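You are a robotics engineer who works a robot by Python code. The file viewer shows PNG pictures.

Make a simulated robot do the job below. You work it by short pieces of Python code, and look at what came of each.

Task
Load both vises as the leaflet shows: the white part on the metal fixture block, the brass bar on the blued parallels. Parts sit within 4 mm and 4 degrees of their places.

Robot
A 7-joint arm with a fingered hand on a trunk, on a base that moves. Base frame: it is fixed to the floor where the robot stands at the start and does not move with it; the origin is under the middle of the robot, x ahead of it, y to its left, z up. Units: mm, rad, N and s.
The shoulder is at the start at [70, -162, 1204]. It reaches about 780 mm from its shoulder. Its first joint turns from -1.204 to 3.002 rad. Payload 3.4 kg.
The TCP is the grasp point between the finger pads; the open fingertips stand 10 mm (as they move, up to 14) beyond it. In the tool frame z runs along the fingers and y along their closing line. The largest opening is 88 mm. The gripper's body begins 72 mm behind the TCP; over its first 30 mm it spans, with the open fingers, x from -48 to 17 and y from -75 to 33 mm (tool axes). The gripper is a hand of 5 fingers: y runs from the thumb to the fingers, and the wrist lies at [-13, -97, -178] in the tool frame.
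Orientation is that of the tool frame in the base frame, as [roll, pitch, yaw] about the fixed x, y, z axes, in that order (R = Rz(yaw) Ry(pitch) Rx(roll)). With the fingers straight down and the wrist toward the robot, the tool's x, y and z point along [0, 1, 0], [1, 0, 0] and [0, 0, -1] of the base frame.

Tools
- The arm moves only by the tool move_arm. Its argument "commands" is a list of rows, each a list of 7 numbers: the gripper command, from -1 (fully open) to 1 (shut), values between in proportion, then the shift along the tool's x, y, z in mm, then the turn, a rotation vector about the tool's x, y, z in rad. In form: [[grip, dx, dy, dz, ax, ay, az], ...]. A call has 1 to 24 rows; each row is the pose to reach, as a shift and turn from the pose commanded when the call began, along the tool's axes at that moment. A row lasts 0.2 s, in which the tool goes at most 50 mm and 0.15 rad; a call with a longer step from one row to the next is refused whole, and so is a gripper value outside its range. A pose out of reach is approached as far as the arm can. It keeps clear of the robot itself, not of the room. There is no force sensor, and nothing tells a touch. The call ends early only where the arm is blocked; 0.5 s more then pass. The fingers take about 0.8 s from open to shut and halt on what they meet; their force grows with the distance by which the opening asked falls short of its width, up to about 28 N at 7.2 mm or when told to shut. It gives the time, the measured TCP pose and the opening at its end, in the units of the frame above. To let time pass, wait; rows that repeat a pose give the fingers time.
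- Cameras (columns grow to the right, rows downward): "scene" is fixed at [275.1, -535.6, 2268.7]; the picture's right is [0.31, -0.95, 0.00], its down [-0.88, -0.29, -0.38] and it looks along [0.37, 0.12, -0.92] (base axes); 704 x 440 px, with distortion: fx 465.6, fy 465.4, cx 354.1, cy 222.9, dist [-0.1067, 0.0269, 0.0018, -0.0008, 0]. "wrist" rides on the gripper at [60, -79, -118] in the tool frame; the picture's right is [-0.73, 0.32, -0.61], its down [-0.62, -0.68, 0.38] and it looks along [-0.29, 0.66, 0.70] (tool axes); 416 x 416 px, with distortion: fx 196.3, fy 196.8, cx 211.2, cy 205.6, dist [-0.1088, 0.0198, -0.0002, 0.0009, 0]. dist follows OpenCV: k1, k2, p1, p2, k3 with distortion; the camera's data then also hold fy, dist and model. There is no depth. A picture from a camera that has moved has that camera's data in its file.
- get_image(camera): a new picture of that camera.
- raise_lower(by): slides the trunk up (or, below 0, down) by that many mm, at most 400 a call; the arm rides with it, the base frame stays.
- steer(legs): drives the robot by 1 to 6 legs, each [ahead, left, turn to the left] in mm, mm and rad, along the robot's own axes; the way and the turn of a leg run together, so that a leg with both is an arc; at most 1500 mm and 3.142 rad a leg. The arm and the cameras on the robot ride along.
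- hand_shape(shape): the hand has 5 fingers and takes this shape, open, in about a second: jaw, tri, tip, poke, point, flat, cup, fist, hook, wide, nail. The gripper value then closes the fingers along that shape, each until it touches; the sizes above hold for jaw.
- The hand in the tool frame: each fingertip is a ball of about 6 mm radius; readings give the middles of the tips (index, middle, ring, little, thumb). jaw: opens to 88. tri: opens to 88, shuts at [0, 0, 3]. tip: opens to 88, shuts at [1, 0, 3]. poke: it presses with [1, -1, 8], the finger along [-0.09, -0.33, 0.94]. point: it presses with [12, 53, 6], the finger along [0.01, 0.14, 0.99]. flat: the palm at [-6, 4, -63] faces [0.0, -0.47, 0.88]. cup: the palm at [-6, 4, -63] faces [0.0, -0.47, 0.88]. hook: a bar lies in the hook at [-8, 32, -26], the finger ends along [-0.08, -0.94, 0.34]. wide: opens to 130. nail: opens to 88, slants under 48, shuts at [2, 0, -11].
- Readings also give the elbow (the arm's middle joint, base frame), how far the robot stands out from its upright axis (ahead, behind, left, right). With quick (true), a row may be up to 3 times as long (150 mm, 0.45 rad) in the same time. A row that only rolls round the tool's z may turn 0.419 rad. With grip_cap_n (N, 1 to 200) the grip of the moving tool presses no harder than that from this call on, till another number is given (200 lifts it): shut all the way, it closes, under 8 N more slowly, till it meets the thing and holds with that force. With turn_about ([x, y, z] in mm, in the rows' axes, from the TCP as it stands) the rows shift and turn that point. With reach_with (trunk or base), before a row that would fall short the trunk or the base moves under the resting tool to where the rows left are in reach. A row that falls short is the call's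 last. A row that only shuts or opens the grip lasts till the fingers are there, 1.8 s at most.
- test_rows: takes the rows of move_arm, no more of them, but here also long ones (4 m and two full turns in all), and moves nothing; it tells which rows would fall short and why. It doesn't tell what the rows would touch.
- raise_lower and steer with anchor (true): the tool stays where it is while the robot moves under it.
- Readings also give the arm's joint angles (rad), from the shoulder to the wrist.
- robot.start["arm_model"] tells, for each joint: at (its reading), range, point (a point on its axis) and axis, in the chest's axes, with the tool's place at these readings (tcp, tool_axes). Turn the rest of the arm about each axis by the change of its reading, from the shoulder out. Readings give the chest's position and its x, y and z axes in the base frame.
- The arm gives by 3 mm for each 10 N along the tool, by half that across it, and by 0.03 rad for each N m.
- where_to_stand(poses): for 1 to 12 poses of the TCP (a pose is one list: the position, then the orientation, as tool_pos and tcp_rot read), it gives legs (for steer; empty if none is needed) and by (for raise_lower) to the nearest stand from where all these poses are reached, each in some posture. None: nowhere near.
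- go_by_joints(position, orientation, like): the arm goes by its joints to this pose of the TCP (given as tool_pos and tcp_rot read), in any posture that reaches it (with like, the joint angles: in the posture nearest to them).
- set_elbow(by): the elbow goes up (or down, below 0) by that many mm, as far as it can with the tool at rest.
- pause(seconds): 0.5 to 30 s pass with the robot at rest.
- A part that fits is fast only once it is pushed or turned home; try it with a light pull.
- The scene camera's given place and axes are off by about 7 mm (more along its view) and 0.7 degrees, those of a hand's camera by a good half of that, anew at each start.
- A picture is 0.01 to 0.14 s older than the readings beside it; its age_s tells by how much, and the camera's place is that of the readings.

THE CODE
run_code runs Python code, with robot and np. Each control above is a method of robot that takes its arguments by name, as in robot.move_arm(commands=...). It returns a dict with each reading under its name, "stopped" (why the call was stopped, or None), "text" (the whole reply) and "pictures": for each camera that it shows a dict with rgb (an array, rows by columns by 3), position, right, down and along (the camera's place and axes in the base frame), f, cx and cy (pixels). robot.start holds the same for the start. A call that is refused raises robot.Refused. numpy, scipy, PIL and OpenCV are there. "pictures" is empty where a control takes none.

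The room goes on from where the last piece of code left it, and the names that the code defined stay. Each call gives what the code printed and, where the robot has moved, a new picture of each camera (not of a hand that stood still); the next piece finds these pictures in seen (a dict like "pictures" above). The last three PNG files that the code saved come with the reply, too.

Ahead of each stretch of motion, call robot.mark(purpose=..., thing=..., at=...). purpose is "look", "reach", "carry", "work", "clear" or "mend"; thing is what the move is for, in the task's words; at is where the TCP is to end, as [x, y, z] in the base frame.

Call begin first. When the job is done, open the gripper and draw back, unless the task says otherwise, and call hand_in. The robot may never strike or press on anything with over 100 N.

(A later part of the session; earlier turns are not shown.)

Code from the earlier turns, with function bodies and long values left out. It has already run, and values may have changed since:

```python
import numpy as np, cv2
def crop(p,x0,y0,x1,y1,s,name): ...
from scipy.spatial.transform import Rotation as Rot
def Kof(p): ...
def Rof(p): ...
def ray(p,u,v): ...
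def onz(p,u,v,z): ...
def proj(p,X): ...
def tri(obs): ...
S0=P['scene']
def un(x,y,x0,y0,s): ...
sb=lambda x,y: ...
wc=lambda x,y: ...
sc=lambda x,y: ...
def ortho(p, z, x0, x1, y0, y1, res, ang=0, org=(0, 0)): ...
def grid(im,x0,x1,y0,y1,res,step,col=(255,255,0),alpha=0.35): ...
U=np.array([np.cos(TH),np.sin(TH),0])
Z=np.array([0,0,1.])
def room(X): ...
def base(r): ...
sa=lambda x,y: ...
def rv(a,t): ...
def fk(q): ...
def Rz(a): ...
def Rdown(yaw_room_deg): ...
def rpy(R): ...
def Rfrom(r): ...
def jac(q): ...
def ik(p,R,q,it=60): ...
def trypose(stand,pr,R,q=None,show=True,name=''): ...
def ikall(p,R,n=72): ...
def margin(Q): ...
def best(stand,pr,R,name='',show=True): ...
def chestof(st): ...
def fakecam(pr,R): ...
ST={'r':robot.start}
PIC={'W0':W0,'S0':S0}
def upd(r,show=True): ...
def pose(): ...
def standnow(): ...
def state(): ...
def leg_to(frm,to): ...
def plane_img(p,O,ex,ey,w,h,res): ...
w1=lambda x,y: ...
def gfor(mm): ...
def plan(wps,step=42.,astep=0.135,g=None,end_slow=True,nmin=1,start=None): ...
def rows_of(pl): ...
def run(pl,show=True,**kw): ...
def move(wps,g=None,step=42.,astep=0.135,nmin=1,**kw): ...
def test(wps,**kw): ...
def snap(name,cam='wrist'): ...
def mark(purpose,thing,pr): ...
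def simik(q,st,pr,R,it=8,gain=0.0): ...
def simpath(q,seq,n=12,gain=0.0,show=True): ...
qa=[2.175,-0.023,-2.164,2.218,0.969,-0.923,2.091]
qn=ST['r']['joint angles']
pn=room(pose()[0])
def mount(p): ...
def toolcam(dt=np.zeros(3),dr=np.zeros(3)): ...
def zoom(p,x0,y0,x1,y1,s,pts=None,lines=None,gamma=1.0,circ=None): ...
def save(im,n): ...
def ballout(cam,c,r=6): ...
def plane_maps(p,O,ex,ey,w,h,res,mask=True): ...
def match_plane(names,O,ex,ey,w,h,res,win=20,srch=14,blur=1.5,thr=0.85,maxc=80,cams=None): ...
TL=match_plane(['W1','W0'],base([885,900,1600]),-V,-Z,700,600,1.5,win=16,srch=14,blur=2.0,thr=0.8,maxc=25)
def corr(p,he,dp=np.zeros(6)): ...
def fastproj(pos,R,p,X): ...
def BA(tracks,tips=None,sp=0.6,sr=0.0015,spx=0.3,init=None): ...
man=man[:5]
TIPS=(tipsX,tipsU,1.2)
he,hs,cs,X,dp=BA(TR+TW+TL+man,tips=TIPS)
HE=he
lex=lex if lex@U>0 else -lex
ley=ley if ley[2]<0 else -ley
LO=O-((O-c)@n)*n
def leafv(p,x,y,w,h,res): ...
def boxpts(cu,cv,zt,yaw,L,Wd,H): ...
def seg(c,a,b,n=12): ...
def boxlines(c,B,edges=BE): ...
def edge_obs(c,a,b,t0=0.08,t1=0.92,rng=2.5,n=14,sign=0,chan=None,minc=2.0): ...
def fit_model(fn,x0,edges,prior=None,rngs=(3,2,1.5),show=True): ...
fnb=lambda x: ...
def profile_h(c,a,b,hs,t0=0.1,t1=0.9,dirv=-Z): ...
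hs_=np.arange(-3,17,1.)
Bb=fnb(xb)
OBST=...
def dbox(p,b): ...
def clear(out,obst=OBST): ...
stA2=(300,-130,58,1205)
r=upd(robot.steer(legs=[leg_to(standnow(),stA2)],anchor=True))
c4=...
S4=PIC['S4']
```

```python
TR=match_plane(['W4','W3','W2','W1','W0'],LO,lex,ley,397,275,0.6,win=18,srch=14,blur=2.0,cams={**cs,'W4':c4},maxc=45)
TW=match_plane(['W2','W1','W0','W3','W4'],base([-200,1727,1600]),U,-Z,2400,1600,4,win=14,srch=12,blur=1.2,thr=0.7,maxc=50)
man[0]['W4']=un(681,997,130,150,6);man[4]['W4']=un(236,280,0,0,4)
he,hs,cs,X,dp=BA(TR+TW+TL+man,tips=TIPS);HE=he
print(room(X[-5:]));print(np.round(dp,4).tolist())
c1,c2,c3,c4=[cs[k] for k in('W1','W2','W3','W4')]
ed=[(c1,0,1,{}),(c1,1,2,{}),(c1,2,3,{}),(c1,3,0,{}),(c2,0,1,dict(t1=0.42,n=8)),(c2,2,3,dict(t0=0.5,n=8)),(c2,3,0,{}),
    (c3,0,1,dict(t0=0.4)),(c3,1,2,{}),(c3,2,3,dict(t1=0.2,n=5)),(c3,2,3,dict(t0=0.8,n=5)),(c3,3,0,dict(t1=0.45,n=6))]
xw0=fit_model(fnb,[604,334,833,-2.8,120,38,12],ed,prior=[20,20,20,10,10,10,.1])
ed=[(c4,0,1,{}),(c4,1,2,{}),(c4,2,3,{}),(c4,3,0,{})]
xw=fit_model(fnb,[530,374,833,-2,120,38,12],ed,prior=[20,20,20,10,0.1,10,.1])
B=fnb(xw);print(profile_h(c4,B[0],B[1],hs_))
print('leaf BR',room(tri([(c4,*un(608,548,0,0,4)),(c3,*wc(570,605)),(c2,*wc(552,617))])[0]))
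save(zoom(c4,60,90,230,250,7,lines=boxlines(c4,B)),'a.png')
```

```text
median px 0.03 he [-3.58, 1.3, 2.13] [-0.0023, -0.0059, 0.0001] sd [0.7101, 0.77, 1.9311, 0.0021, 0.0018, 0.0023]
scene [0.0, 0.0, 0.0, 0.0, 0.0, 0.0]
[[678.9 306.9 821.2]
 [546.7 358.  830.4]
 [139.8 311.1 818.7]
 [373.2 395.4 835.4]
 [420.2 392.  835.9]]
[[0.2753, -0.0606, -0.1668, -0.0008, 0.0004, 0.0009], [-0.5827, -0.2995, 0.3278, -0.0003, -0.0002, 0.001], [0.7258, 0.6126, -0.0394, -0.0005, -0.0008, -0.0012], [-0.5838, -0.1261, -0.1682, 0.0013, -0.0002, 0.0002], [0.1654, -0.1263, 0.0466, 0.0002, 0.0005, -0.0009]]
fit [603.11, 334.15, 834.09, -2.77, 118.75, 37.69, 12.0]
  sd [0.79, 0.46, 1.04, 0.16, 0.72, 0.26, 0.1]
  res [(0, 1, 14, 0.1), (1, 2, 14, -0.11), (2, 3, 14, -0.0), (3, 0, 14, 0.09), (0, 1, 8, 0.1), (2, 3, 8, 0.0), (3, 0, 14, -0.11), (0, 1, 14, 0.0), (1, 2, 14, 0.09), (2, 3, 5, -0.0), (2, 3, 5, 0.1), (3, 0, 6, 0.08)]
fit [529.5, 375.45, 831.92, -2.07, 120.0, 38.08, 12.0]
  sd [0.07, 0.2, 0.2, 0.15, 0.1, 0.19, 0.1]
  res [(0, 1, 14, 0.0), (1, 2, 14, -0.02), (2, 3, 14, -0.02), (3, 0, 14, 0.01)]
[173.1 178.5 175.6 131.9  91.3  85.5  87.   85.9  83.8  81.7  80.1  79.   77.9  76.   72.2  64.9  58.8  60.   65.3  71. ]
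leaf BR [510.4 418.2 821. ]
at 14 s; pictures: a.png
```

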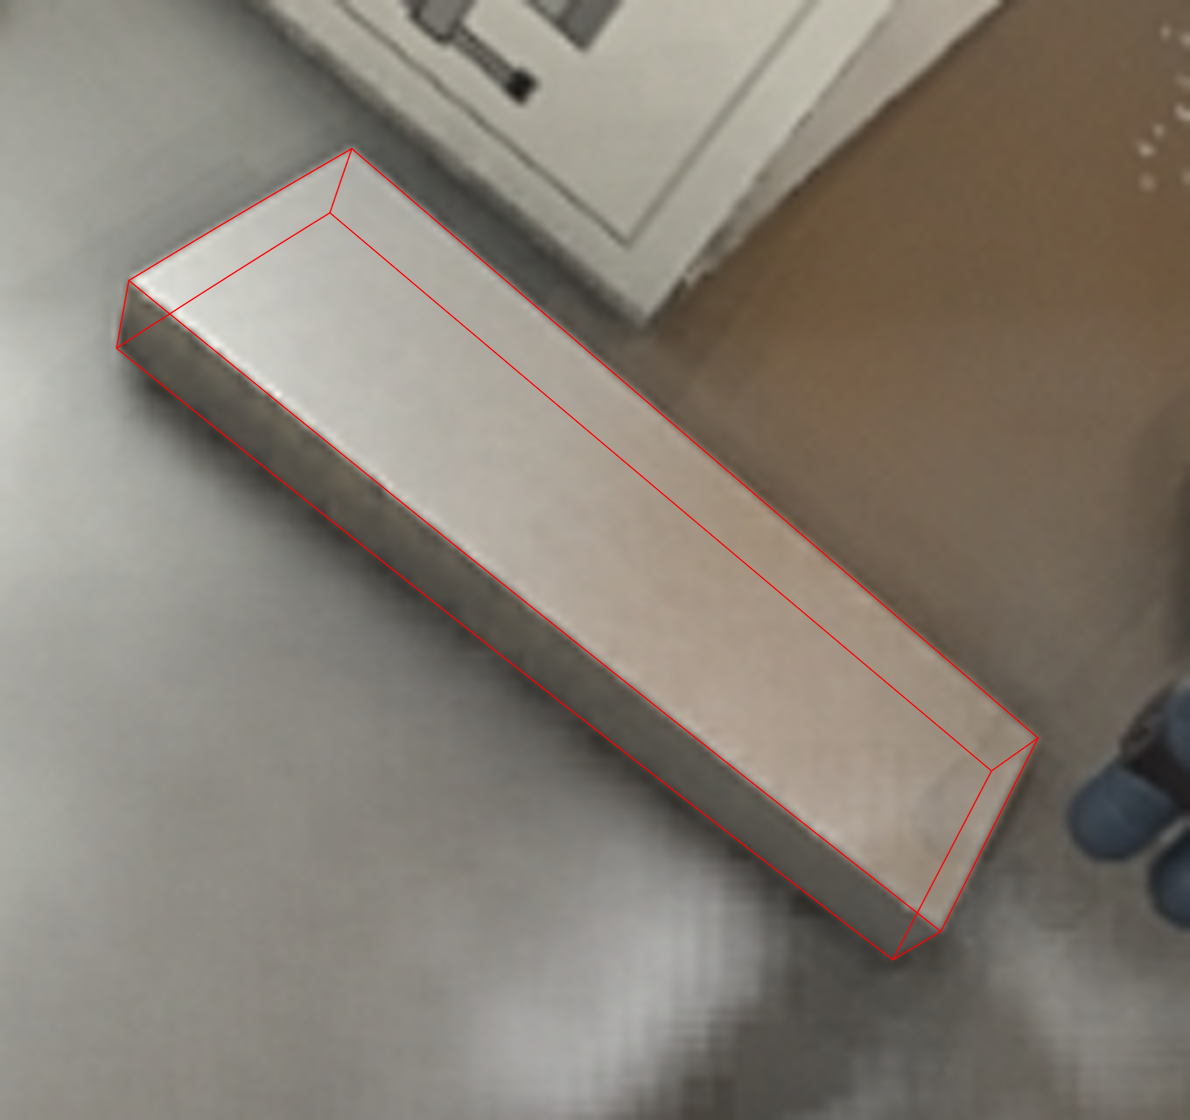

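```python
print('bottle left',room(onz(c4,231,172,830)),room(onz(c4,232,160,850)))
wy=87.9
pg=np.array([526.8,375.6,831.5])
mark('reach','white part',pg)
move([([552,348,862],Rdown(wy)),(pg+[1,-1,24],Rdown(wy)),(pg,Rdown(wy))],step=24)
W5=snap('W5');c5=corr(W5,HE)
save(zoom(c5,100,140,320,360,6,lines=boxlines(c5,B)),'a.png')
print(ST['r']['fingertips'])
```

```text
bottle left [606.9 451.2 830. ] [592.5 441.9 850. ]
t 15.5 tcp(room) [526.7 374.2 834.1] yaw 87.71 zdir [-0.001, 0.001, -1.0] gap 59.2 stopped None
   stand [ 301.9 -126.3   58.2 1205.4] q [1.407, 0.187, -2.039, 1.393, 0.778, -0.684, 1.227] elbow [ 660.7   84.  1145.6] out [609.0, 261.0, 261.0, 267.0]
[[4.9, 36.3, 3.9], [-8.3, 35.7, 3.6], [-23.8, 37.4, 0.1], [-34.9, 37.8, -10.3], [-0.1, -36.5, 1.5]]
at 16 s; pictures: scene, wrist, a.png
```

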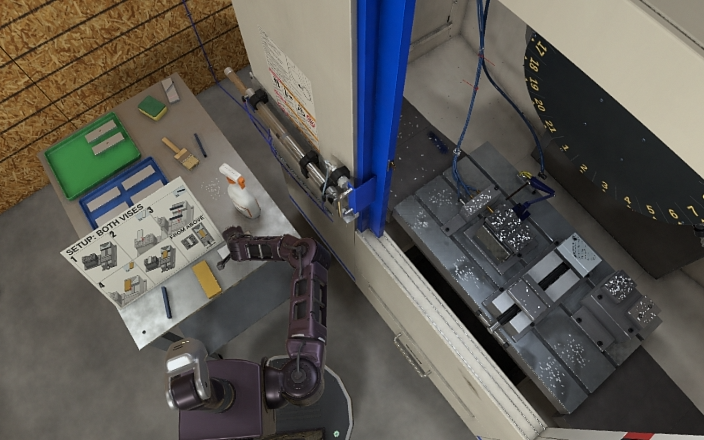

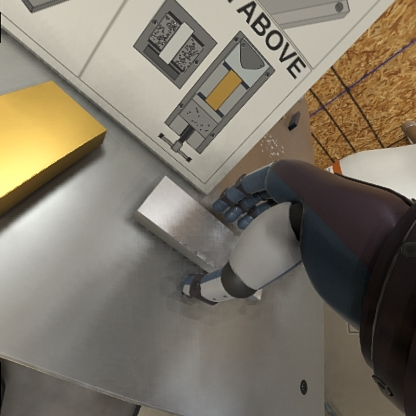

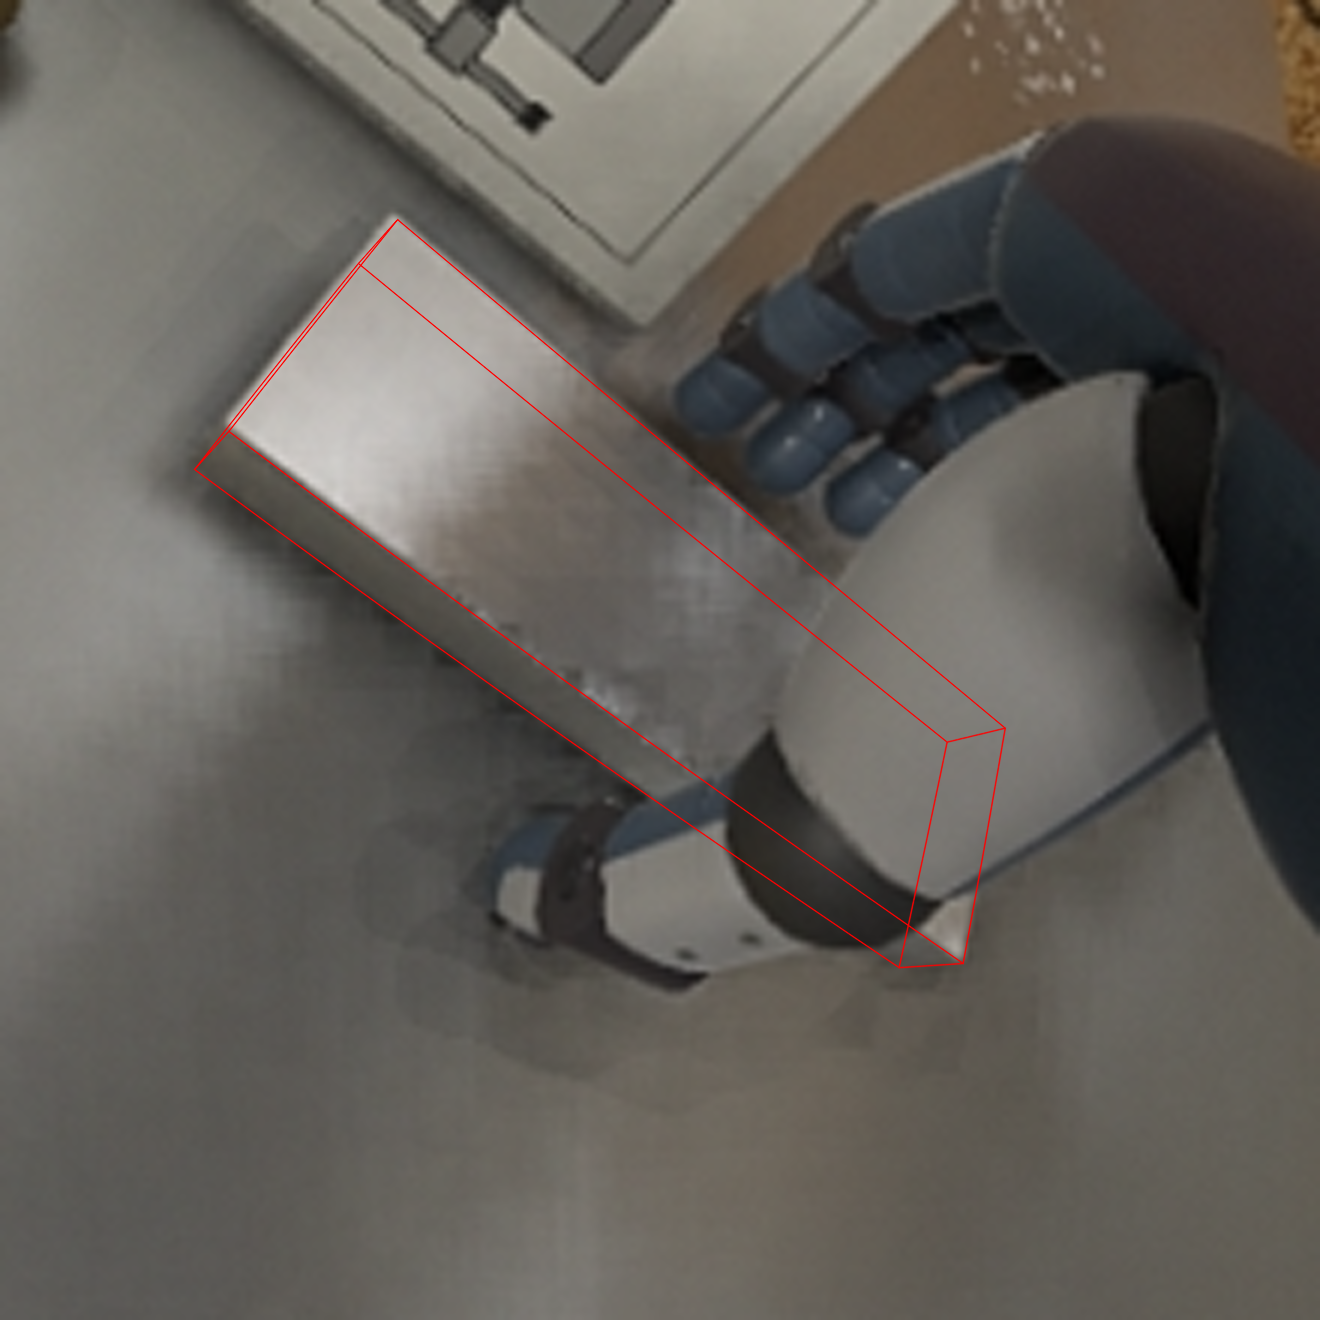

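```python
TR5=match_plane(['W5','W4','W3','W2'],LO,lex,ley,397,275,0.5,win=18,srch=14,blur=2.0,cams={**cs,'W5':c5},maxc=30)
man[0]['W5']=(303.5,386.5);man[3]['W5']=(52,81);
he,hs,cs,X,dp=BA(TR+TR5+TW+TL+man[:3],tips=TIPS);HE=he
print(np.round(dp,4).tolist())
for k in('W0','W1','W3','W4','W5'):
    t,R=mount(PIC[k]);print(k,t)
MT=np.mean([mount(PIC[k])[0] for k in('W0','W1','W3','W4','W5')],0);MR=Rot.from_matrix([mount(PIC[k])[1] for k in('W0','W1','W3','W4','W5')]).mean().as_matrix();print(MT)
def tool_from_cam(c):
    tc=toolcam(HE[:3],HE[3:]);Rt=Rof(c)@Rof(tc).T;return c['position']-Rt@tc['position'],Rt
def tool_fk(s):
    p,R,pt=fk(np.array(s['joint angles']));A=np.array(s['chest axes']).T;return np.array(s['chest position'])+A@p,A@R
for k in('W3','W4','W5'):
    print(k,'read',room(PIC[k]['st']['tool_pos']),'cam',room(tool_from_cam(corr(PIC[k],HE))[0]),'BA',room(tool_from_cam(cs[k])[0]),'fk',room(tool_fk(PIC[k]['st'])[0]))
c5=cs['W5'];c4=cs['W4']
ed=[(c4,0,1,{}),(c4,1,2,{}),(c4,2,3,{}),(c4,3,0,{}),(c5,3,0,{}),(c5,0,1,dict(t1=0.3,n=8)),(c5,2,3,dict(t0=0.75,n=6)),(c5,1,2,dict(t0=0.04,t1=0.2,n=4))]
xw=fit_model(fnb,xw,ed,prior=[20,20,20,10,10,10,.1])
```

```text
median px 0.03 he [-3.42, 1.49, 2.59] [-0.0014, -0.0064, -0.0002] sd [0.6912, 0.7556, 1.8833, 0.002, 0.0017, 0.0023]
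scene [0.0, 0.0, 0.0, 0.0, 0.0, 0.0]
[[0.2262, -0.0938, -0.1129, -0.001, 0.0003, 0.0007], [-0.5597, -0.2539, 0.2922, -0.0002, -0.0002, 0.0009], [0.6301, 0.7112, -0.0282, -0.0003, -0.0007, -0.0013], [-0.7526, 0.0333, -0.1076, 0.0016, -0.0, 0.0001], [0.0259, 0.0413, 0.1409, 0.0006, 0.0004, -0.0008], [0.4301, -0.4381, -0.1843, -0.0007, -0.0001, 0.0004]]
W0 [  59.8  -78.8 -119.8]
W1 [  59.1  -78.1 -118.3]
W3 [  58.1  -78.7 -119.3]
W4 [  58.9  -80.6 -119.6]
W5 [  59.6  -79.8 -117.8]
[  59.1  -79.2 -119. ]
W3 read [522.5 340.4 896.2] cam [523.4 340.6 896.2] BA [522.6 340.4 896.2] fk [521.3 340.1 896.9]
W4 read [598.7 335.  855.7] cam [598.7 333.6 856.3] BA [598.7 333.7 856.5] fk [599.5 335.2 856.5]
W5 read [526.7 374.2 834.1] cam [526.2 373.8 833.1] BA [526.8 373.6 832.9] fk [527.6 374.2 833. ]
fit [529.42, 375.66, 831.89, -2.03, 119.97, 38.01, 12.0]
  sd [0.07, 0.18, 0.2, 0.12, 0.17, 0.15, 0.1]
  res [(0, 1, 14, 0.0), (1, 2, 14, -0.0), (2, 3, 14, 0.01), (3, 0, 14, -0.11), (3, 0, 14, 0.01), (0, 1, 8, -0.08), (2, 3, 6, -0.04), (1, 2, 4, 0.09)]
at 16 s; pictures: none, as the robot has not moved
```

```python
def pose():
    r=ST['r'];ps=[np.array(r['tool_pos'],float)];Rs=[Rfrom(r['tcp_rot'])];w=[1.0]
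    pic=r.get('pictures',{}).get('wrist')
    if pic is not None:
        Rt=Rof(pic)@MR.T;ps.append(pic['position']-Rt@MT);Rs.append(Rt);w.append(1.0)
    p,R=tool_fk(r);ps.append(p);Rs.append(R);w.append(0.7)
    return np.average(ps,0,weights=w),Rot.from_matrix(np.array(Rs)).mean(weights=w).as_matrix()
state()
p0,Ra=pose();tgt=base([526.6,375.6,830.5])
mark('reach','white part',room(tgt))
run([(tgt,Ra,ST['g']),(tgt,Ra,ST['g']),(tgt,Ra,1.0)],grip_cap_n=16)
print(ST['r']['fingertips'])
W6=snap('W6');c6=corr(W6,HE);B=fnb(xw)
save(zoom(c6,100,140,320,360,6,lines=boxlines(c6,B)),'a.png')
```

```text
t 15.5 tcp(room) [527.1 374.2 833.6] yaw 87.72 zdir [-0.0, -0.001, -1.0] gap 59.2 stopped None
   stand [ 301.9 -126.3   58.2 1205.4] q [1.407, 0.187, -2.039, 1.393, 0.778, -0.684, 1.227] elbow [ 660.7   84.  1145.6] out [609.0, 261.0, 261.0, 267.0]
t 17.6 tcp(room) [525.2 376.9 830.7] yaw 87.76 zdir [-0.001, 0.001, -1.0] gap 31.9 stopped None
   stand [ 301.8 -126.5   58.2 1205.5] q [1.4, 0.175, -2.039, 1.372, 0.78, -0.675, 1.222] elbow [ 657.7   87.7 1141. ] out [604.0, 261.0, 261.0, 264.0]
[[4.9, 20.7, 3.7], [-9.4, 21.6, 3.6], [-22.6, 21.1, 0.0], [-35.8, 18.0, -10.1], [-0.4, -25.2, 3.2]]
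at 18 s; pictures: scene, wrist, a.png
```

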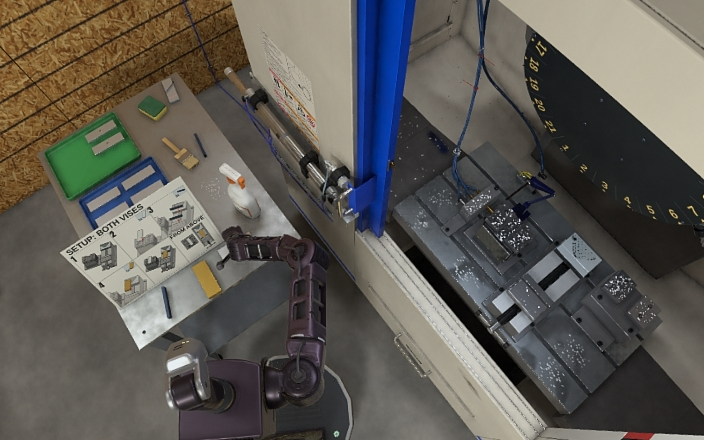

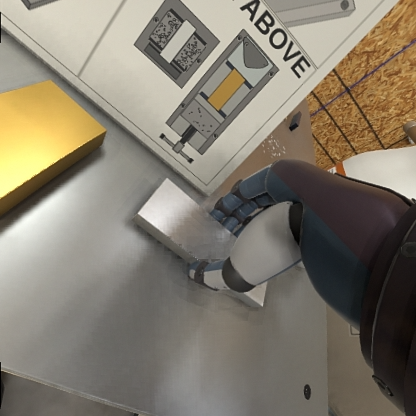

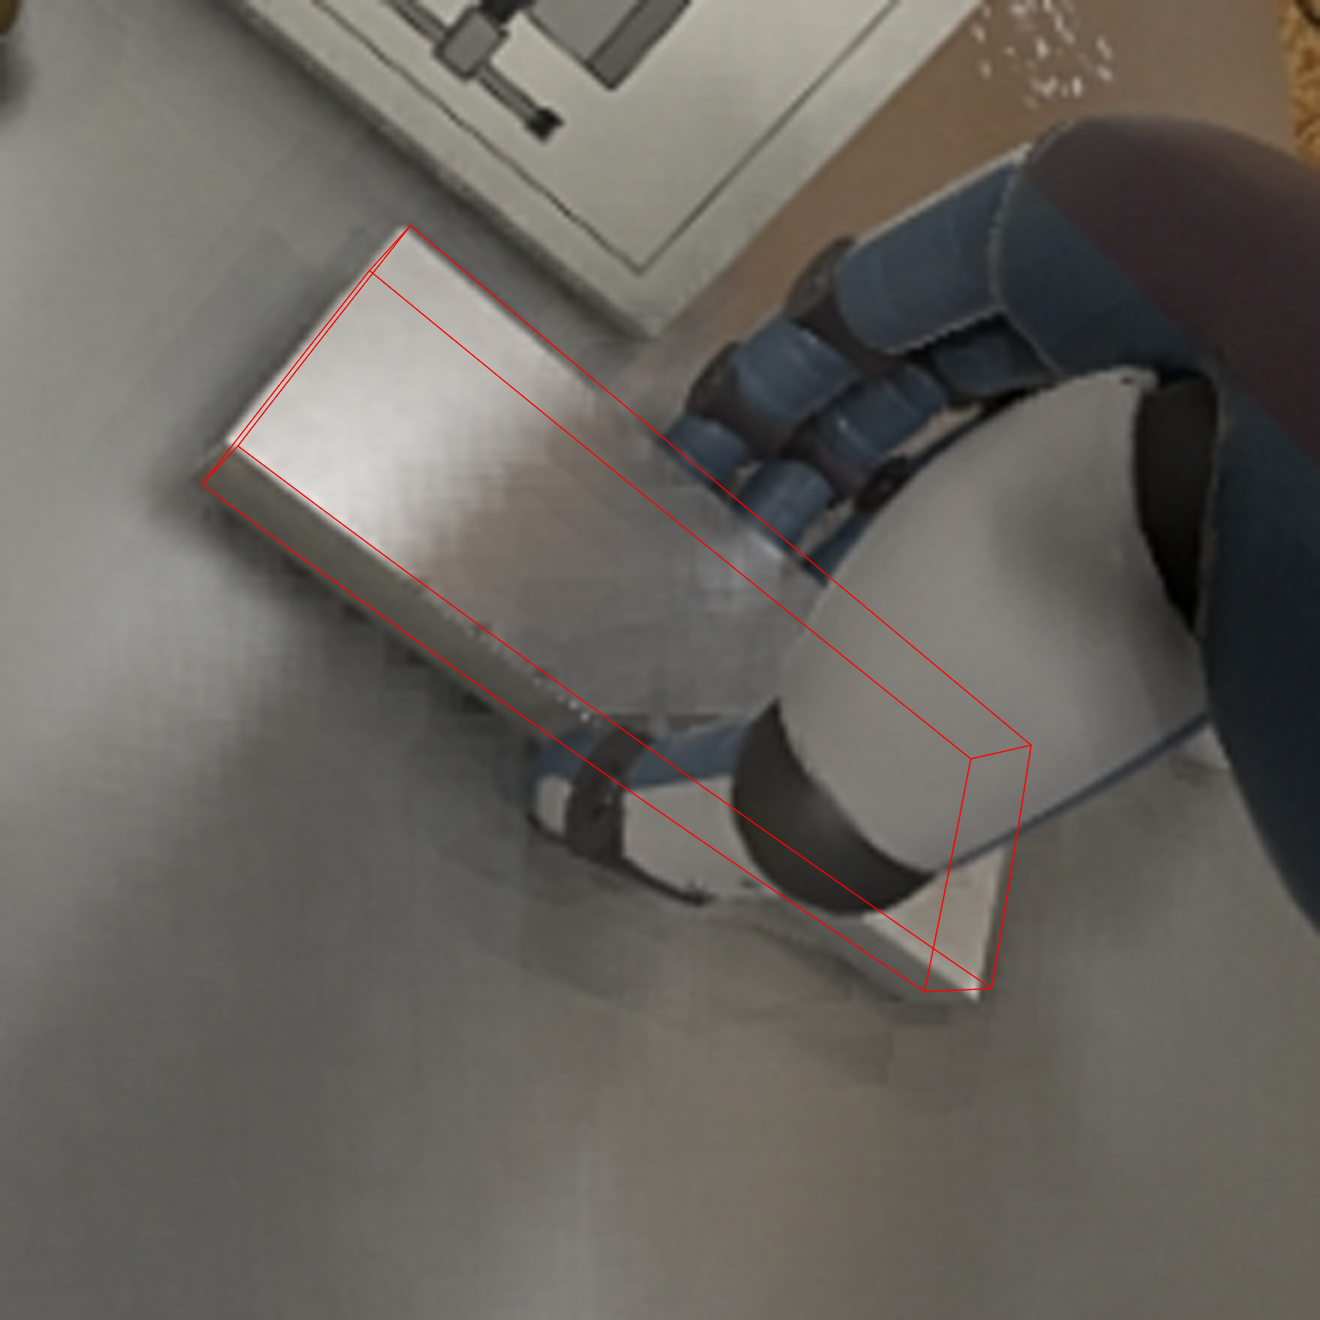

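```python
cams={**cs,'S0':S0}
TS=match_plane(['S0','W1','W0','W2'],LO,lex,ley,397,275,1.0,win=18,srch=16,blur=2.2,cams=cams,maxc=40,thr=0.8)
TS=[t for t in TS if 'S0' in t]
TS2=match_plane(['S0','W0','W1'],base([-200,1727,900]),U,-Z,1800,900,4,win=14,srch=12,blur=1.5,thr=0.6,maxc=30,cams=cams)
TS2=[t for t in TS2 if 'S0' in t]
print(len(TS),len(TS2))
wx=lambda x,y:un(x,y,310,330,10);sx=lambda x,y:un(x-750,y,455,185,10)
manS=[{'S0':sb(1147,790),'W1':man[0]['W1'],'W2':man[0]['W2'],'W4':man[0]['W4']},{'S0':sb(513,1224),'W0':wc(363,758),'W1':w1(5,934)},
 {'S0':sc(230,398),'W1':wx(47,99)},{'S0':sx(1165,32),'W1':wx(415,35)},{'S0':sx(838,475),'W1':wx(113,205)},{'S0':sx(1132,272),'W1':wx(290,222)},
 {'S0':sa(887,698),'W0':wc(617,747)},{'S0':sa(1197,1092),'W0':wc(768,1085)},{'S0':sa(1178,965),'W0':wc(937,1008)},{'S0':sa(797,370),'W0':wc(958,483)},
 {'S0':sx(1033,403),'W1':wx(378,305)},{'S0':sx(1297,700),'W1':wx(472,730)},{'S0':sx(1372,668),'W1':wx(567,765)}]
he,HS,cs,X,dp=BA(TR+TR5+TW+TL+man[:3]+TS+TS2+manS,tips=TIPS);HE=he
print(room(X[-len(manS):]))
s0=cs['S0']
print('sill right',room(onz(s0,*sa(1365,1072),808)),room(onz(s0,*sa(1322,1098),808)),'sill left',room(onz(s0,*sa(955,592),808)),room(onz(s0,*sa(890,580),808)))
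for u in (885,935,980):
    for a in [(1250,0),(1760,350),(1760,1090),(1600,1080)]:
        o,d=ray(s0,*sa(*a));o=room(o);d=room(d);print(u,a,o+d*(u-o[0])/d[0])
print('table',[room(onz(s0,*sc(*a),868)) for a in [(15,320),(715,1135),(390,45)]])
```

```text
39 17
median px 0.03 he [-3.13, 1.25, 2.17] [-0.0012, -0.0062, -0.0001] sd [0.6696, 0.7364, 1.7125, 0.0019, 0.0016, 0.0021]
scene [-3.5581, -4.4149, 3.2792, -0.0025, -0.0017, 0.0075]
[[ 678.7  307.4  821.7]
 [ 140.   311.2  819.4]
 [1101.6  -16.3  875. ]
 [1299.3  -17.1  936.8]
 [1136.1  -56.5  876.1]
 [1250.5  -66.6  899.6]
 [ 879.7  190.6  181.9]
 [ 873.6 -666.8  187.2]
 [ 875.  -440.4  695.4]
 [ 882.5  361.3 1100.5]
 [1167.5  -87.5  952.2]
 [1164.5 -207.2  952.9]
 [1180.  -214.9  973.2]]
sill right [ 943.6 -660.7  808. ] [ 883.1 -648.6  808. ] sill left [936.4 110.7 808. ] [877.8 177.4 808. ]
885 (1250, 0) [ 885.   -58.9 1928.8]
885 (1760, 350) [ 885.  -291.8 1957. ]
885 (1760, 1090) [ 885.  -601.6 1606.4]
885 (1600, 1080) [ 885.  -600.  1449.6]
935 (1250, 0) [ 935.  -28. 1881.]
935 (1760, 350) [ 935.  -293.8 1913.2]
935 (1760, 1090) [ 935.  -647.4 1512.9]
935 (1600, 1080) [ 935.  -645.6 1334. ]
980 (1250, 0) [ 980.    -0.2 1837.9]
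980 (1760, 350) [ 980.  -295.6 1873.7]
980 (1760, 1090) [ 980.  -688.7 1428.8]
980 (1600, 1080) [ 980.  -686.7 1229.9]
table [array([1009.5,  145.2,  868. ]), array([1007.5, -658.1,  868. ]), array([1445.1,  149.4,  868. ])]
at 18 s; pictures: none, as the robot has not moved
```

```python
OBST['postR']=([875,-2000,0],[1000,-645,2200]);OBST['post']=([877,105,0],[1000,2000,2200]);OBST['front']=([877,-2000,0],[1000,2000,810]);OBST['bottle']=([595,405,820],[675,515,1090])
def ride(st0,st1,pr,yaw):
    a=np.radians(st1[2]-st0[2]);d=np.array(pr[:2])-st0[:2]
    return np.array([st1[0]+np.cos(a)*d[0]-np.sin(a)*d[1],st1[1]+np.sin(a)*d[0]+np.cos(a)*d[1],pr[2]+st1[3]-st0[3]]),yaw+st1[2]-st0[2]
def drive_out(q,st0,st1,n=12):
    out=[];lg=leg_to(st0,st1);pt=fk(q)[2];p=fk(q)[0]
    for t in np.linspace(0,1,n+1):
        th=lg[2]*t
        Vm=np.array([[np.sin(th),-(1-np.cos(th))],[1-np.cos(th),np.sin(th)]])/th if abs(th)>1e-6 else np.eye(2)
        d=Vm@np.array(lg[:2])*t;h=np.radians(st0[2]);d=np.array([[np.cos(h),-np.sin(h)],[np.sin(h),np.cos(h)]])@d
        st=(st0[0]+d[0],st0[1]+d[1],st0[2]+np.degrees(th),st0[3]);C,Rc=chestof(st)
        P_=room(C+pt@Rc.T);out.append((q,dict(st=st,tcp=room(C+Rc@p)),P_))
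    return out
def hclear(out):
    res={k:int(min(dbox(o[1]['tcp']+t*(o[2][5]-o[1]['tcp']),b) for o in out for t in (0,0.5,1))) for k,b in OBST.items()}
    bs={k:int(min(dbox(np.r_[o[1]['st'][:2],OBST[k][0][2]+1],OBST[k]) for o in out)) for k in('bench','front')}
    print('   hand',{k:v for k,v in res.items() if v<220},'base',bs)
sA=standnow();qn=ST['r']['joint angles'];pn=room(pose()[0])
for M in [(555,-260,40,1290),(555,-300,40,1290),(555,-300,30,1290),(555,-230,30,1290),(555,-340,45,1290)]:
    print(M)
    sA1=sA[:3]+(M[3],);pl=pn+[0,0,M[3]-sA[3]]
    arr=[1020,-170,1085];pc,yc=ride(M,sA1,arr,90)
    q,out=simpath(qn,[(sA1,pl,Rdown(88)),(sA1,pc,Rdown(yc))],gain=0.08);clear(out)
    o=drive_out(q,sA1,M);clear(o);hclear(o)
    q,out=simpath(q,[(M,arr,Rdown(90)),(M,[1222,-147,1040],Rdown(90)),(M,[1222,-147,982],Rdown(90))],gain=0.08);clear(out)
```

```text
(555, -260, 40, 1290)
   -> [ 715.3  104.4 1085. ] err 0.0 m 0.39 [2.01, 1.38, -2.16, 2.13, 1.68, -0.76, -0.22] elbow [ 772.1 -241.6 1309.8] sh [ 475.8 -151.9 1290. ]
   clear(elbow,upper,fore) {'bracket': (142, 142, 123), 'post': (168, 168, 148), 'bottle': (365, 365, 154)}
   clear(elbow,upper,fore) {'bracket': (394, 386, 144), 'post': (362, 362, 143), 'postR': (128, 128, 128)}
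   hand {'bracket': 80, 'post': 95} base {'bench': 391, 'front': 322}
   -> [1222 -147 1040] err 0.0 m 0.40 [1.47, 0.94, -1.69, 0.93, 2.22, -1.01, -1.11] elbow [1018.2 -384.5 1266.4] sh [ 712.3 -338.6 1290. ]
   -> [1222 -147  982] err 0.0 m 0.40 [1.24, 0.87, -1.43, 0.81, 2.1, -1.01, -1.18] elbow [1013.2 -370.9 1221.5] sh [ 712.3 -338.6 1290. ]
   clear(elbow,upper,fore) {'postR': (134, 134, 134)}
(555, -300, 40, 1290)
   -> [ 702.8  142.4 1085. ] err 0.0 m 0.43 [1.95, 1.24, -2.13, 2.08, 1.65, -0.7, -0.1] elbow [ 780.8 -199.  1322.2] sh [ 475.8 -151.9 1290. ]
   clear(elbow,upper,fore) {'bracket': (142, 142, 115), 'post': (166, 166, 141), 'bottle': (363, 363, 151)}
   clear(elbow,upper,fore) {'bracket': (357, 356, 122), 'post': (318, 318, 124), 'postR': (126, 126, 126)}
   hand {'bracket': 62, 'post': 79} base {'bench': 391, 'front': 322}
   -> [1222 -147 1040] err 0.0 m 0.39 [1.45, 0.82, -1.63, 0.84, 2.17, -1.02, -1.06] elbow [1020.9 -390.5 1260.1] sh [ 712.3 -378.6 1290. ]
   -> [1222 -147  982] err 0.0 m 0.38 [1.24, 0.75, -1.38, 0.71, 2.04, -1.03, -1.15] elbow [1013.7 -374.  1216.4] sh [ 712.3 -378.6 1290. ]
   clear(elbow,upper,fore) {'postR': (131, 131, 131)}
(555, -300, 30, 1290)
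   -> [ 650.   207.9 1085. ] err 0.0 m 0.51 [1.86, 0.96, -2.06, 1.97, 1.72, -0.64, -0.14] elbow [ 780.3 -113.1 1334.8] sh [ 475.8 -151.9 1290. ]
   clear(elbow,upper,fore) {'bracket': (144, 144, 122), 'post': (166, 166, 157), 'bottle': (359, 359, 147), 'leaf': (462, 462, 218), 'leaf2': (468, 468, 215)}
   clear(elbow,upper,fore) {'bracket': (284, 284, 94), 'post': (238, 238, 92), 'postR': (130, 130, 130)}
   hand {'bracket': 37, 'post': 59, 'bottle': 197} base {'bench': 391, 'front': 322}
   -> [1222 -147 1040] err 0.0 m 0.27 [1.43, 0.46, -1.53, 0.5, 2.12, -1.14, -1.17] elbow [1000.5 -358.2 1250.5] sh [ 696.3 -404.7 1290. ]
   -> [1222 -147  982] err 3.9 m 0.17 [1.31, 0.32, -1.26, 0.21, 1.95, -1.17, -1.37] elbow [ 986.1 -319.6 1219.2] sh [ 696.3 -404.7 1290. ]
   clear(elbow,upper,fore) {'postR': (134, 134, 134)}
(555, -230, 30, 1290)
   -> [ 683.1  146.3 1085. ] err 0.0 m 0.41 [1.97, 1.18, -2.16, 2.06, 1.8, -0.69, -0.33] elbow [ 781.9 -183.8 1329. ] sh [ 475.8 -151.9 1290. ]
   clear(elbow,upper,fore) {'bracket': (143, 143, 113), 'post': (166, 166, 142), 'bottle': (362, 362, 151), 'leaf2': (472, 472, 219)}
   clear(elbow,upper,fore) {'bracket': (345, 345, 117), 'post': (304, 304, 113), 'postR': (137, 137, 137)}
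   hand {'bracket': 59, 'post': 78} base {'bench': 391, 'front': 322}
   -> [1222 -147 1040] err 0.0 m 0.31 [1.45, 0.7, -1.63, 0.76, 2.2, -1.1, -1.18] elbow [1003.6 -362.2 1258. ] sh [ 696.3 -334.7 1290. ]
   -> [1222 -147  982] err 0.0 m 0.30 [1.27, 0.62, -1.38, 0.61, 2.05, -1.12, -1.28] elbow [ 997.2 -341.7 1215. ] sh [ 696.3 -334.7 1290. ]
   clear(elbow,upper,fore) {'postR': (143, 143, 143)}
(555, -340, 45, 1290)
   -> [ 715.6  145.4 1085. ] err 0.0 m 0.45 [1.93, 1.25, -2.1, 2.06, 1.58, -0.71, 0.0] elbow [ 780.8 -200.7 1319.3] sh [ 475.8 -151.9 1290. ]
   clear(elbow,upper,fore) {'bracket': (142, 142, 112), 'post': (167, 167, 136), 'bottle': (363, 363, 151)}
   clear(elbow,upper,fore) {'bracket': (357, 357, 119), 'post': (320, 320, 124), 'postR': (123, 123, 123)}
   hand {'bracket': 55, 'post': 77} base {'bench': 391, 'front': 321}
   -> [1222 -147 1040] err 0.0 m 0.41 [1.44, 0.86, -1.62, 0.83, 2.15, -1.0, -1.02] elbow [1027.3 -399.5 1259.6] sh [ 718.5 -404.6 1290. ]
   -> [1222 -147  982] err 0.0 m 0.41 [1.23, 0.78, -1.37, 0.69, 2.03, -1.01, -1.12] elbow [1019.2 -383.  1216.6] sh [ 718.5 -404.6 1290. ]
   clear(elbow,upper,fore) {'postR': (127, 127, 127)}
at 18 s; pictures: none, as the robot has not moved
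```

```python
print('yellow',room(tri([(s0,*sc(535,180)),(cs['W1'],*wx(465,45))])[0]))
for z in (880,950,1000,1100): print(z,room(onz(s0,*sc(525,330),z)),room(onz(s0,*sc(655,258),z)),room(onz(s0,*sc(570,205),z)))
feat=base([[1180,-80,975],[1180,-215,975],[1270,-215,975],[1270,-80,975],[1165,-335,965],[1290,-335,965]])
for M,arr,ya in [((555,-200,38,1290),[1000,-250,1090],70),((555,-200,38,1290),[1030,-230,1090],70),((555,-210,35,1290),[1020,-240,1090],65)]:
    print(M,arr)
    sA1=sA[:3]+(M[3],);pl=pn+[0,0,M[3]-sA[3]]
    pc,yc=ride(M,sA1,arr,ya)
    q,out=simpath(qn,[(sA1,pl,Rdown(88)),(sA1,[580,200,1030],Rdown(88)),(sA1,pc,Rdown(yc))],gain=0.05);clear(out)
    o=drive_out(q,sA1,M);clear(o);hclear(o)
    q,out=simpath(q,[(M,arr,Rdown(ya)),(M,[1190,-260,1060],Rdown(85)),(M,[1222,-147,1040],Rdown(90)),(M,[1222,-147,982],Rdown(90))],gain=0.05);clear(out)
    print(proj(fakecam(arr,Rdown(ya)),feat).round().tolist())
print(proj(fakecam([1190,-260,1060],Rdown(85)),feat).round().tolist())
```

```text
yellow [1421.2  -34.8  913.6]
880 [1335.2 -121.8  880. ] [1473.  -143.2  880. ] [1450.6  -63.4  880. ]
950 [1294.7 -129.6  950. ] [1425.5 -150.   950. ] [1404.2  -74.2  950. ]
1000 [1265.7 -135.2 1000. ] [1391.6 -154.8 1000. ] [1371.1  -81.9 1000. ]
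1100 [1207.8 -146.5 1100. ] [1323.7 -164.5 1100. ] [1304.8  -97.3 1100. ]
(555, -200, 38, 1290) [1000, -250, 1090]
   -> [ 580  200 1030] err 0.0 m 0.22 [1.6, 0.82, -1.95, 2.29, 0.71, -0.99, 1.25] elbow [ 774.   -66.6 1286. ] sh [ 475.8 -152.  1290. ]
   -> [ 736.6  -19.6 1090. ] err 0.0 m 0.17 [1.76, 1.91, -1.81, 2.35, 1.57, -0.93, -0.14] elbow [ 692.7 -372.8 1269.4] sh [ 475.8 -151.9 1290. ]
   clear(elbow,upper,fore) {'bracket': (142, 142, 142), 'post': (167, 167, 167), 'bottle': (354, 354, 151), 'leaf': (457, 457, 217), 'leaf2': (461, 461, 211)}
   clear(elbow,upper,fore) {'postR': (87, 87, 87)}
   hand {'bracket': 171, 'post': 180} base {'bench': 391, 'front': 322}
   -> [1190 -260 1060] err 0.0 m 0.37 [1.6, 1.38, -1.8, 1.27, 2.23, -1.04, -1.15] elbow [ 960.2 -466.8 1285.9] sh [ 709.5 -284.  1290. ]
   -> [1222 -147 1040] err 0.0 m 0.35 [1.44, 1.02, -1.63, 0.97, 2.21, -1.07, -1.17] elbow [1007.3 -367.  1263.8] sh [ 709.5 -284.  1290. ]
   -> [1222 -147  982] err 0.0 m 0.38 [1.23, 0.96, -1.46, 0.86, 2.17, -1.04, -1.27] elbow [1005.2 -352.9 1226.6] sh [ 709.5 -284.  1290. ]
   clear(elbow,upper,fore) {'postR': (87, 87, 87)}
[[249.0, 201.0], [252.0, 266.0], [283.0, 274.0], [276.0, 215.0], [243.0, 344.0], [290.0, 341.0]]
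(555, -200, 38, 1290) [1030, -230, 1090]
   -> [ 580  200 1030] err 0.0 m 0.22 [1.6, 0.82, -1.95, 2.29, 0.71, -0.99, 1.25] elbow [ 774.   -66.6 1286. ] sh [ 475.8 -152.  1290. ]
   -> [ 757.9    9.5 1090. ] err 0.0 m 0.27 [1.79, 1.78, -1.85, 2.24, 1.57, -0.91, -0.12] elbow [ 718.5 -344.5 1274.1] sh [ 475.8 -151.9 1290. ]
   clear(elbow,upper,fore) {'bracket': (142, 142, 142), 'post': (167, 167, 167), 'bottle': (354, 354, 151), 'leaf': (457, 457, 217), 'leaf2': (461, 461, 211)}
   clear(elbow,upper,fore) {'post': (476, 412, 219), 'postR': (96, 96, 96)}
   hand {'bracket': 136, 'post': 145} base {'bench': 391, 'front': 322}
   -> [1190 -260 1060] err 0.0 m 0.37 [1.6, 1.38, -1.8, 1.27, 2.23, -1.04, -1.15] elbow [ 960.2 -466.8 1286. ] sh [ 709.5 -284.  1290. ]
   -> [1222 -147 1040] err 0.0 m 0.35 [1.44, 1.02, -1.63, 0.97, 2.21, -1.07, -1.17] elbow [1007.3 -367.  1263.9] sh [ 709.5 -284.  1290. ]
   -> [1222 -147  982] err 0.0 m 0.38 [1.23, 0.96, -1.47, 0.86, 2.17, -1.04, -1.27] elbow [1005.3 -352.9 1226.7] sh [ 709.5 -284.  1290. ]
   clear(elbow,upper,fore) {'postR': (99, 99, 99)}
[[239.0, 204.0], [240.0, 275.0], [274.0, 283.0], [268.0, 219.0], [228.0, 361.0], [282.0, 355.0]]
(555, -210, 35, 1290) [1020, -240, 1090]
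   -> [ 580  200 1030] err 0.0 m 0.22 [1.6, 0.82, -1.95, 2.29, 0.71, -0.99, 1.25] elbow [ 774.   -66.6 1286. ] sh [ 475.8 -152.  1290. ]
   -> [ 740.9   29.3 1090. ] err 0.0 m 0.21 [1.79, 1.72, -1.86, 2.3, 1.45, -0.89, 0.08] elbow [ 729.9 -329.5 1278.1] sh [ 475.8 -151.9 1290. ]
   clear(elbow,upper,fore) {'bracket': (142, 142, 142), 'post': (167, 167, 167), 'bottle': (354, 354, 151), 'leaf': (457, 457, 217), 'leaf2': (461, 461, 211)}
   clear(elbow,upper,fore) {'post': (458, 422, 214), 'postR': (79, 79, 79)}
   hand {'bracket': 127, 'post': 139} base {'bench': 391, 'front': 322}
   -> [1190 -260 1060] err 0.0 m 0.38 [1.56, 1.29, -1.75, 1.26, 2.21, -1.04, -1.12] elbow [ 963.2 -473.8 1283.8] sh [ 704.8 -302.  1290. ]
   -> [1222 -147 1040] err 0.0 m 0.33 [1.42, 0.91, -1.59, 0.91, 2.17, -1.09, -1.16] elbow [1006.5 -367.4 1258.7] sh [ 704.8 -302.  1290. ]
   -> [1222 -147  982] err 0.0 m 0.35 [1.24, 0.84, -1.43, 0.79, 2.12, -1.06, -1.26] elbow [1003.2 -351.9 1221. ] sh [ 704.8 -302.  1290. ]
   clear(elbow,upper,fore) {'postR': (83, 83, 83)}
[[237.0, 193.0], [243.0, 261.0], [275.0, 266.0], [266.0, 206.0], [237.0, 342.0], [286.0, 333.0]]
[[202.0, 159.0], [170.0, 224.0], [224.0, 259.0], [240.0, 191.0], [101.0, 325.0], [207.0, 363.0]]
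at 18 s; pictures: none, as the robot has not moved
```

```python
def minclear(o,hand=True):
    m={}
    for k in('bracket','post','postR','bottle'):
        b=OBST[k]
        e=min(dbox(pt[3],b) for q,_,pt in o)-75
        w=min(dbox(pt[3]+t*(pt[5]-pt[3]),b) for q,_,pt in o for t in (0.5,1))-50
        m[k]=min(e,w)
        if hand: m[k]=min(m[k],min(dbox(x[1]['tcp']+[0,0,dz],b) for x in o for dz in (0,60))-70)
    return m
res=[]
for M in [(555,-200,45,1290),(555,-230,50,1290),(555,-250,55,1290)]:
  for arr in [[1000,-150,1080],[1050,-150,1080],[1020,-190,1080],[1070,-200,1080]]:
    ya=78
    sA1=sA[:3]+(M[3],);pl=pn+[0,0,M[3]-sA[3]]
    pc,yc=ride(M,sA1,arr,ya)
    q,out=simpath(qn,[(sA1,pl,Rdown(88)),(sA1,pc,Rdown(yc))],gain=0.05,show=False)
    m0=min(min(minclear(out,False).values()),dbox(pc,OBST['bracket'])-70)
    q2,out2=simpath(q,[(M,arr,Rdown(ya)),(M,[1170,-240,1060],Rdown(85)),(M,[1222,-147,1040],Rdown(90)),(M,[1222,-147,982],Rdown(90))],gain=0.05,show=False)
    m2=min(minclear(out2,False).values())
    for via in [None,(400,-220,(58+M[2])/2,1290)]:
        o=drive_out(q,sA1,M) if via is None else drive_out(q,sA1,via)+drive_out(q,via,M)
        mm=minclear(o)
        print(M,arr,via,'pc',pc,'swing %d drive'%m0,{k:int(v) for k,v in mm.items()},'in %d'%m2,'jm %.2f %.2f'%(min(margin(x[0]) for x in out),min(margin(x[0]) for x in out2)))
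```

```text
(555, -200, 45, 1290) [1000, -150, 1080] None pc [ 723.6   24.  1080. ] swing 67 drive {'bracket': 68, 'post': 73, 'postR': 70, 'bottle': 314} in 67 jm 0.15 0.22
(555, -200, 45, 1290) [1000, -150, 1080] (400, -220, 51.5, 1290) pc [ 723.6   24.  1080. ] swing 67 drive {'bracket': 71, 'post': 99, 'postR': 70, 'bottle': 314} in 67 jm 0.15 0.22
(555, -200, 45, 1290) [1050, -150, 1080] None pc [ 772.2   35.4 1080. ] swing 37 drive {'bracket': 37, 'post': 40, 'postR': 83, 'bottle': 312} in 80 jm 0.31 0.41
(555, -200, 45, 1290) [1050, -150, 1080] (400, -220, 51.5, 1290) pc [ 772.2   35.4 1080. ] swing 37 drive {'bracket': 37, 'post': 54, 'postR': 83, 'bottle': 312} in 80 jm 0.31 0.41
(555, -200, 45, 1290) [1020, -190, 1080] None pc [ 752.2  -10.4 1080. ] swing 68 drive {'bracket': 87, 'post': 90, 'postR': 50, 'bottle': 352} in 51 jm 0.19 0.30
(555, -200, 45, 1290) [1020, -190, 1080] (400, -220, 51.5, 1290) pc [ 752.2  -10.4 1080. ] swing 68 drive {'bracket': 87, 'post': 100, 'postR': 50, 'bottle': 352} in 51 jm 0.19 0.30
(555, -200, 45, 1290) [1070, -200, 1080] None pc [ 803.1   -8.7 1080. ] swing 68 drive {'bracket': 73, 'post': 65, 'postR': 61, 'bottle': 363} in 63 jm 0.26 0.41
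(555, -200, 45, 1290) [1070, -200, 1080] (400, -220, 51.5, 1290) pc [ 803.1   -8.7 1080. ] swing 68 drive {'bracket': 73, 'post': 65, 'postR': 61, 'bottle': 363} in 63 jm 0.26 0.41
(555, -230, 50, 1290) [1000, -150, 1080] None pc [ 730.8   16.3 1080. ] swing 67 drive {'bracket': 73, 'post': 78, 'postR': 66, 'bottle': 322} in 60 jm 0.13 0.21
(555, -230, 50, 1290) [1000, -150, 1080] (400, -220, 54.0, 1290) pc [ 730.8   16.3 1080. ] swing 67 drive {'bracket': 73, 'post': 97, 'postR': 66, 'bottle': 322} in 60 jm 0.13 0.21
(555, -230, 50, 1290) [1050, -150, 1080] None pc [ 780.3   23.5 1080. ] swing 45 drive {'bracket': 45, 'post': 48, 'postR': 77, 'bottle': 325} in 72 jm 0.29 0.40
(555, -230, 50, 1290) [1050, -150, 1080] (400, -220, 54.0, 1290) pc [ 780.3   23.5 1080. ] swing 45 drive {'bracket': 45, 'post': 56, 'postR': 77, 'bottle': 325} in 72 jm 0.29 0.40
(555, -230, 50, 1290) [1020, -190, 1080] None pc [ 756.3  -20.4 1080. ] swing 68 drive {'bracket': 95, 'post': 98, 'postR': 42, 'bottle': 363} in 43 jm 0.16 0.28
(555, -230, 50, 1290) [1020, -190, 1080] (400, -220, 54.0, 1290) pc [ 756.3  -20.4 1080. ] swing 68 drive {'bracket': 95, 'post': 104, 'postR': 42, 'bottle': 363} in 43 jm 0.16 0.28
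(555, -230, 50, 1290) [1070, -200, 1080] None pc [ 807.2  -23.2 1080. ] swing 68 drive {'bracket': 88, 'post': 75, 'postR': 52, 'bottle': 378} in 53 jm 0.29 0.41
(555, -230, 50, 1290) [1070, -200, 1080] (400, -220, 54.0, 1290) pc [ 807.2  -23.2 1080. ] swing 68 drive {'bracket': 88, 'post': 75, 'postR': 52, 'bottle': 378} in 53 jm 0.29 0.41
(555, -250, 55, 1290) [1000, -150, 1080] None pc [ 740.5   -1.6 1080. ] swing 67 drive {'bracket': 84, 'post': 89, 'postR': 64, 'bottle': 341} in 57 jm 0.11 0.19
(555, -250, 55, 1290) [1000, -150, 1080] (400, -220, 56.5, 1290) pc [ 740.5   -1.6 1080. ] swing 67 drive {'bracket': 84, 'post': 102, 'postR': 64, 'bottle': 341} in 57 jm 0.11 0.19
(555, -250, 55, 1290) [1050, -150, 1080] None pc [ 790.4    1.2 1080. ] swing 65 drive {'bracket': 65, 'post': 62, 'postR': 75, 'bottle': 349} in 68 jm 0.26 0.38
(555, -250, 55, 1290) [1050, -150, 1080] (400, -220, 56.5, 1290) pc [ 790.4    1.2 1080. ] swing 65 drive {'bracket': 65, 'post': 65, 'postR': 75, 'bottle': 349} in 68 jm 0.26 0.38
(555, -250, 55, 1290) [1020, -190, 1080] None pc [ 762.7  -40.5 1080. ] swing 68 drive {'bracket': 112, 'post': 112, 'postR': 39, 'bottle': 384} in 40 jm 0.13 0.26
(555, -250, 55, 1290) [1020, -190, 1080] (400, -220, 56.5, 1290) pc [ 762.7  -40.5 1080. ] swing 68 drive {'bracket': 112, 'post': 115, 'postR': 39, 'bottle': 384} in 40 jm 0.13 0.26
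(555, -250, 55, 1290) [1070, -200, 1080] None pc [ 813.2  -47.6 1080. ] swing 68 drive {'bracket': 112, 'post': 95, 'postR': 49, 'bottle': 403} in 50 jm 0.25 0.40
(555, -250, 55, 1290) [1070, -200, 1080] (400, -220, 56.5, 1290) pc [ 813.2  -47.6 1080. ] swing 68 drive {'bracket': 112, 'post': 95, 'postR': 49, 'bottle': 403} in 50 jm 0.25 0.40
at 18 s; pictures: none, as the robot has not moved
```

```python
M1=(555,-215,47,1290);arr=[1030,-160,1080];ya=76
mark('carry','white part',[1222,-147,985])
r=upd(robot.raise_lower(by=85))
print(r['fingertips'])
W7=snap('W7')
if r['finger_gap']>28 and not r['stopped']:
    sN=standnow();pc,yc=ride(sN,M1[:3]+(sN[3],),arr,ya);print(pc,yc)
    wps=[([640,150,1025],Rdown(yc)),(pc,Rdown(yc))]
    q,out=simpath(r['joint angles'],[(sN,room(pose()[0]),Rdown(88))]+[(sN,p,R) for p,R in wps],gain=0.05);print(minclear(out,False))
    test(wps)
    move(wps,step=40)
    print(ST['r']['fingertips'])
    W8=snap('W8')
    o=drive_out(np.array(ST['r']['joint angles']),standnow(),M1);print(minclear(o))
```

```text
t 19.3 tcp(room) [525.6 377.4 915. ] yaw 87.94 zdir [-0.001, 0.0, -1.0] gap 29.5 stopped None
   stand [ 301.7 -126.    58.2 1290.6] q [1.391, 0.176, -2.028, 1.367, 0.778, -0.679, 1.211] elbow [ 655.1   87.7 1222.9] out [605.0, 261.0, 261.0, 264.0]
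[[4.9, 20.7, 3.7], [-8.8, 21.3, 2.8], [-22.6, 21.1, 0.0], [-36.5, 15.9, -10.1], [0.6, -24.3, 2.9]]
[1262.8 -390.1 1080. ] 64.77790348054478
   -> [ 640  150 1025] err 0.0 m 0.11 [1.53, 1.02, -1.92, 2.4, 0.6, -1.22, 1.51] elbow [ 784.4 -126.6 1272.7] sh [ 475.6 -151.4 1290.6]
   -> [1262.8 -390.1 1080. ] err 691.9 m 0.00 [-1.15, 2.57, -1.27, 2.51, -1.55, 1.41, -0.56] elbow [ 757.4  -59.3 1382.3] sh [ 475.7 -151.4 1290.6]
{'bracket': 65.9897027210609, 'post': 94.6506715485747, 'postR': 255.7109257734602, 'bottle': 104.25901058700012}
24 would fall short: row 19, 20, 21, 22, 23, 24 (row 19: the arm is stretched; short by 40.0 mm and 0.0 rad; no clear posture reaches the last pose from here; it does with the base 0.0 mm ahead and -300.0 to the left; with reach_with the robot looks for a place from which the rows are in reach)
fingertips at the last pose, as now bent (base frame): [[826.0, -1026.0, 1079.0], [833.0, -1039.0, 1080.0], [840.0, -1051.0, 1083.0], [842.0, -1064.0, 1093.0], [789.0, -1052.0, 1080.0]]
Traceback (most recent call last):
  File "code33", line 12, in <module>
    move(wps,step=40)
    ~~~~^^^^^^^^^^^^^
  File "code13", line 40, in move
    def move(wps,g=None,step=42.,astep=0.135,nmin=1,**kw): return run(plan(wps,step=step,astep=astep,g=g,nmin=nmin),**kw)
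                                                                  ~~~^^^^^^^^^^^^^^^^^^^^^^^^^^^^^^^^^^^^^^^^^^^^^^^^^^^^
  File "code13", line 36, in run
    r=robot.move_arm(commands=rows_of(pl[:24]),**kw);ST['g']=pl[:24][-1][2];pl=pl[24:];upd(r,False)
Refused: row 1 steps farther than a row can; nothing moved
at 25 s; pictures: scene, wrist
```

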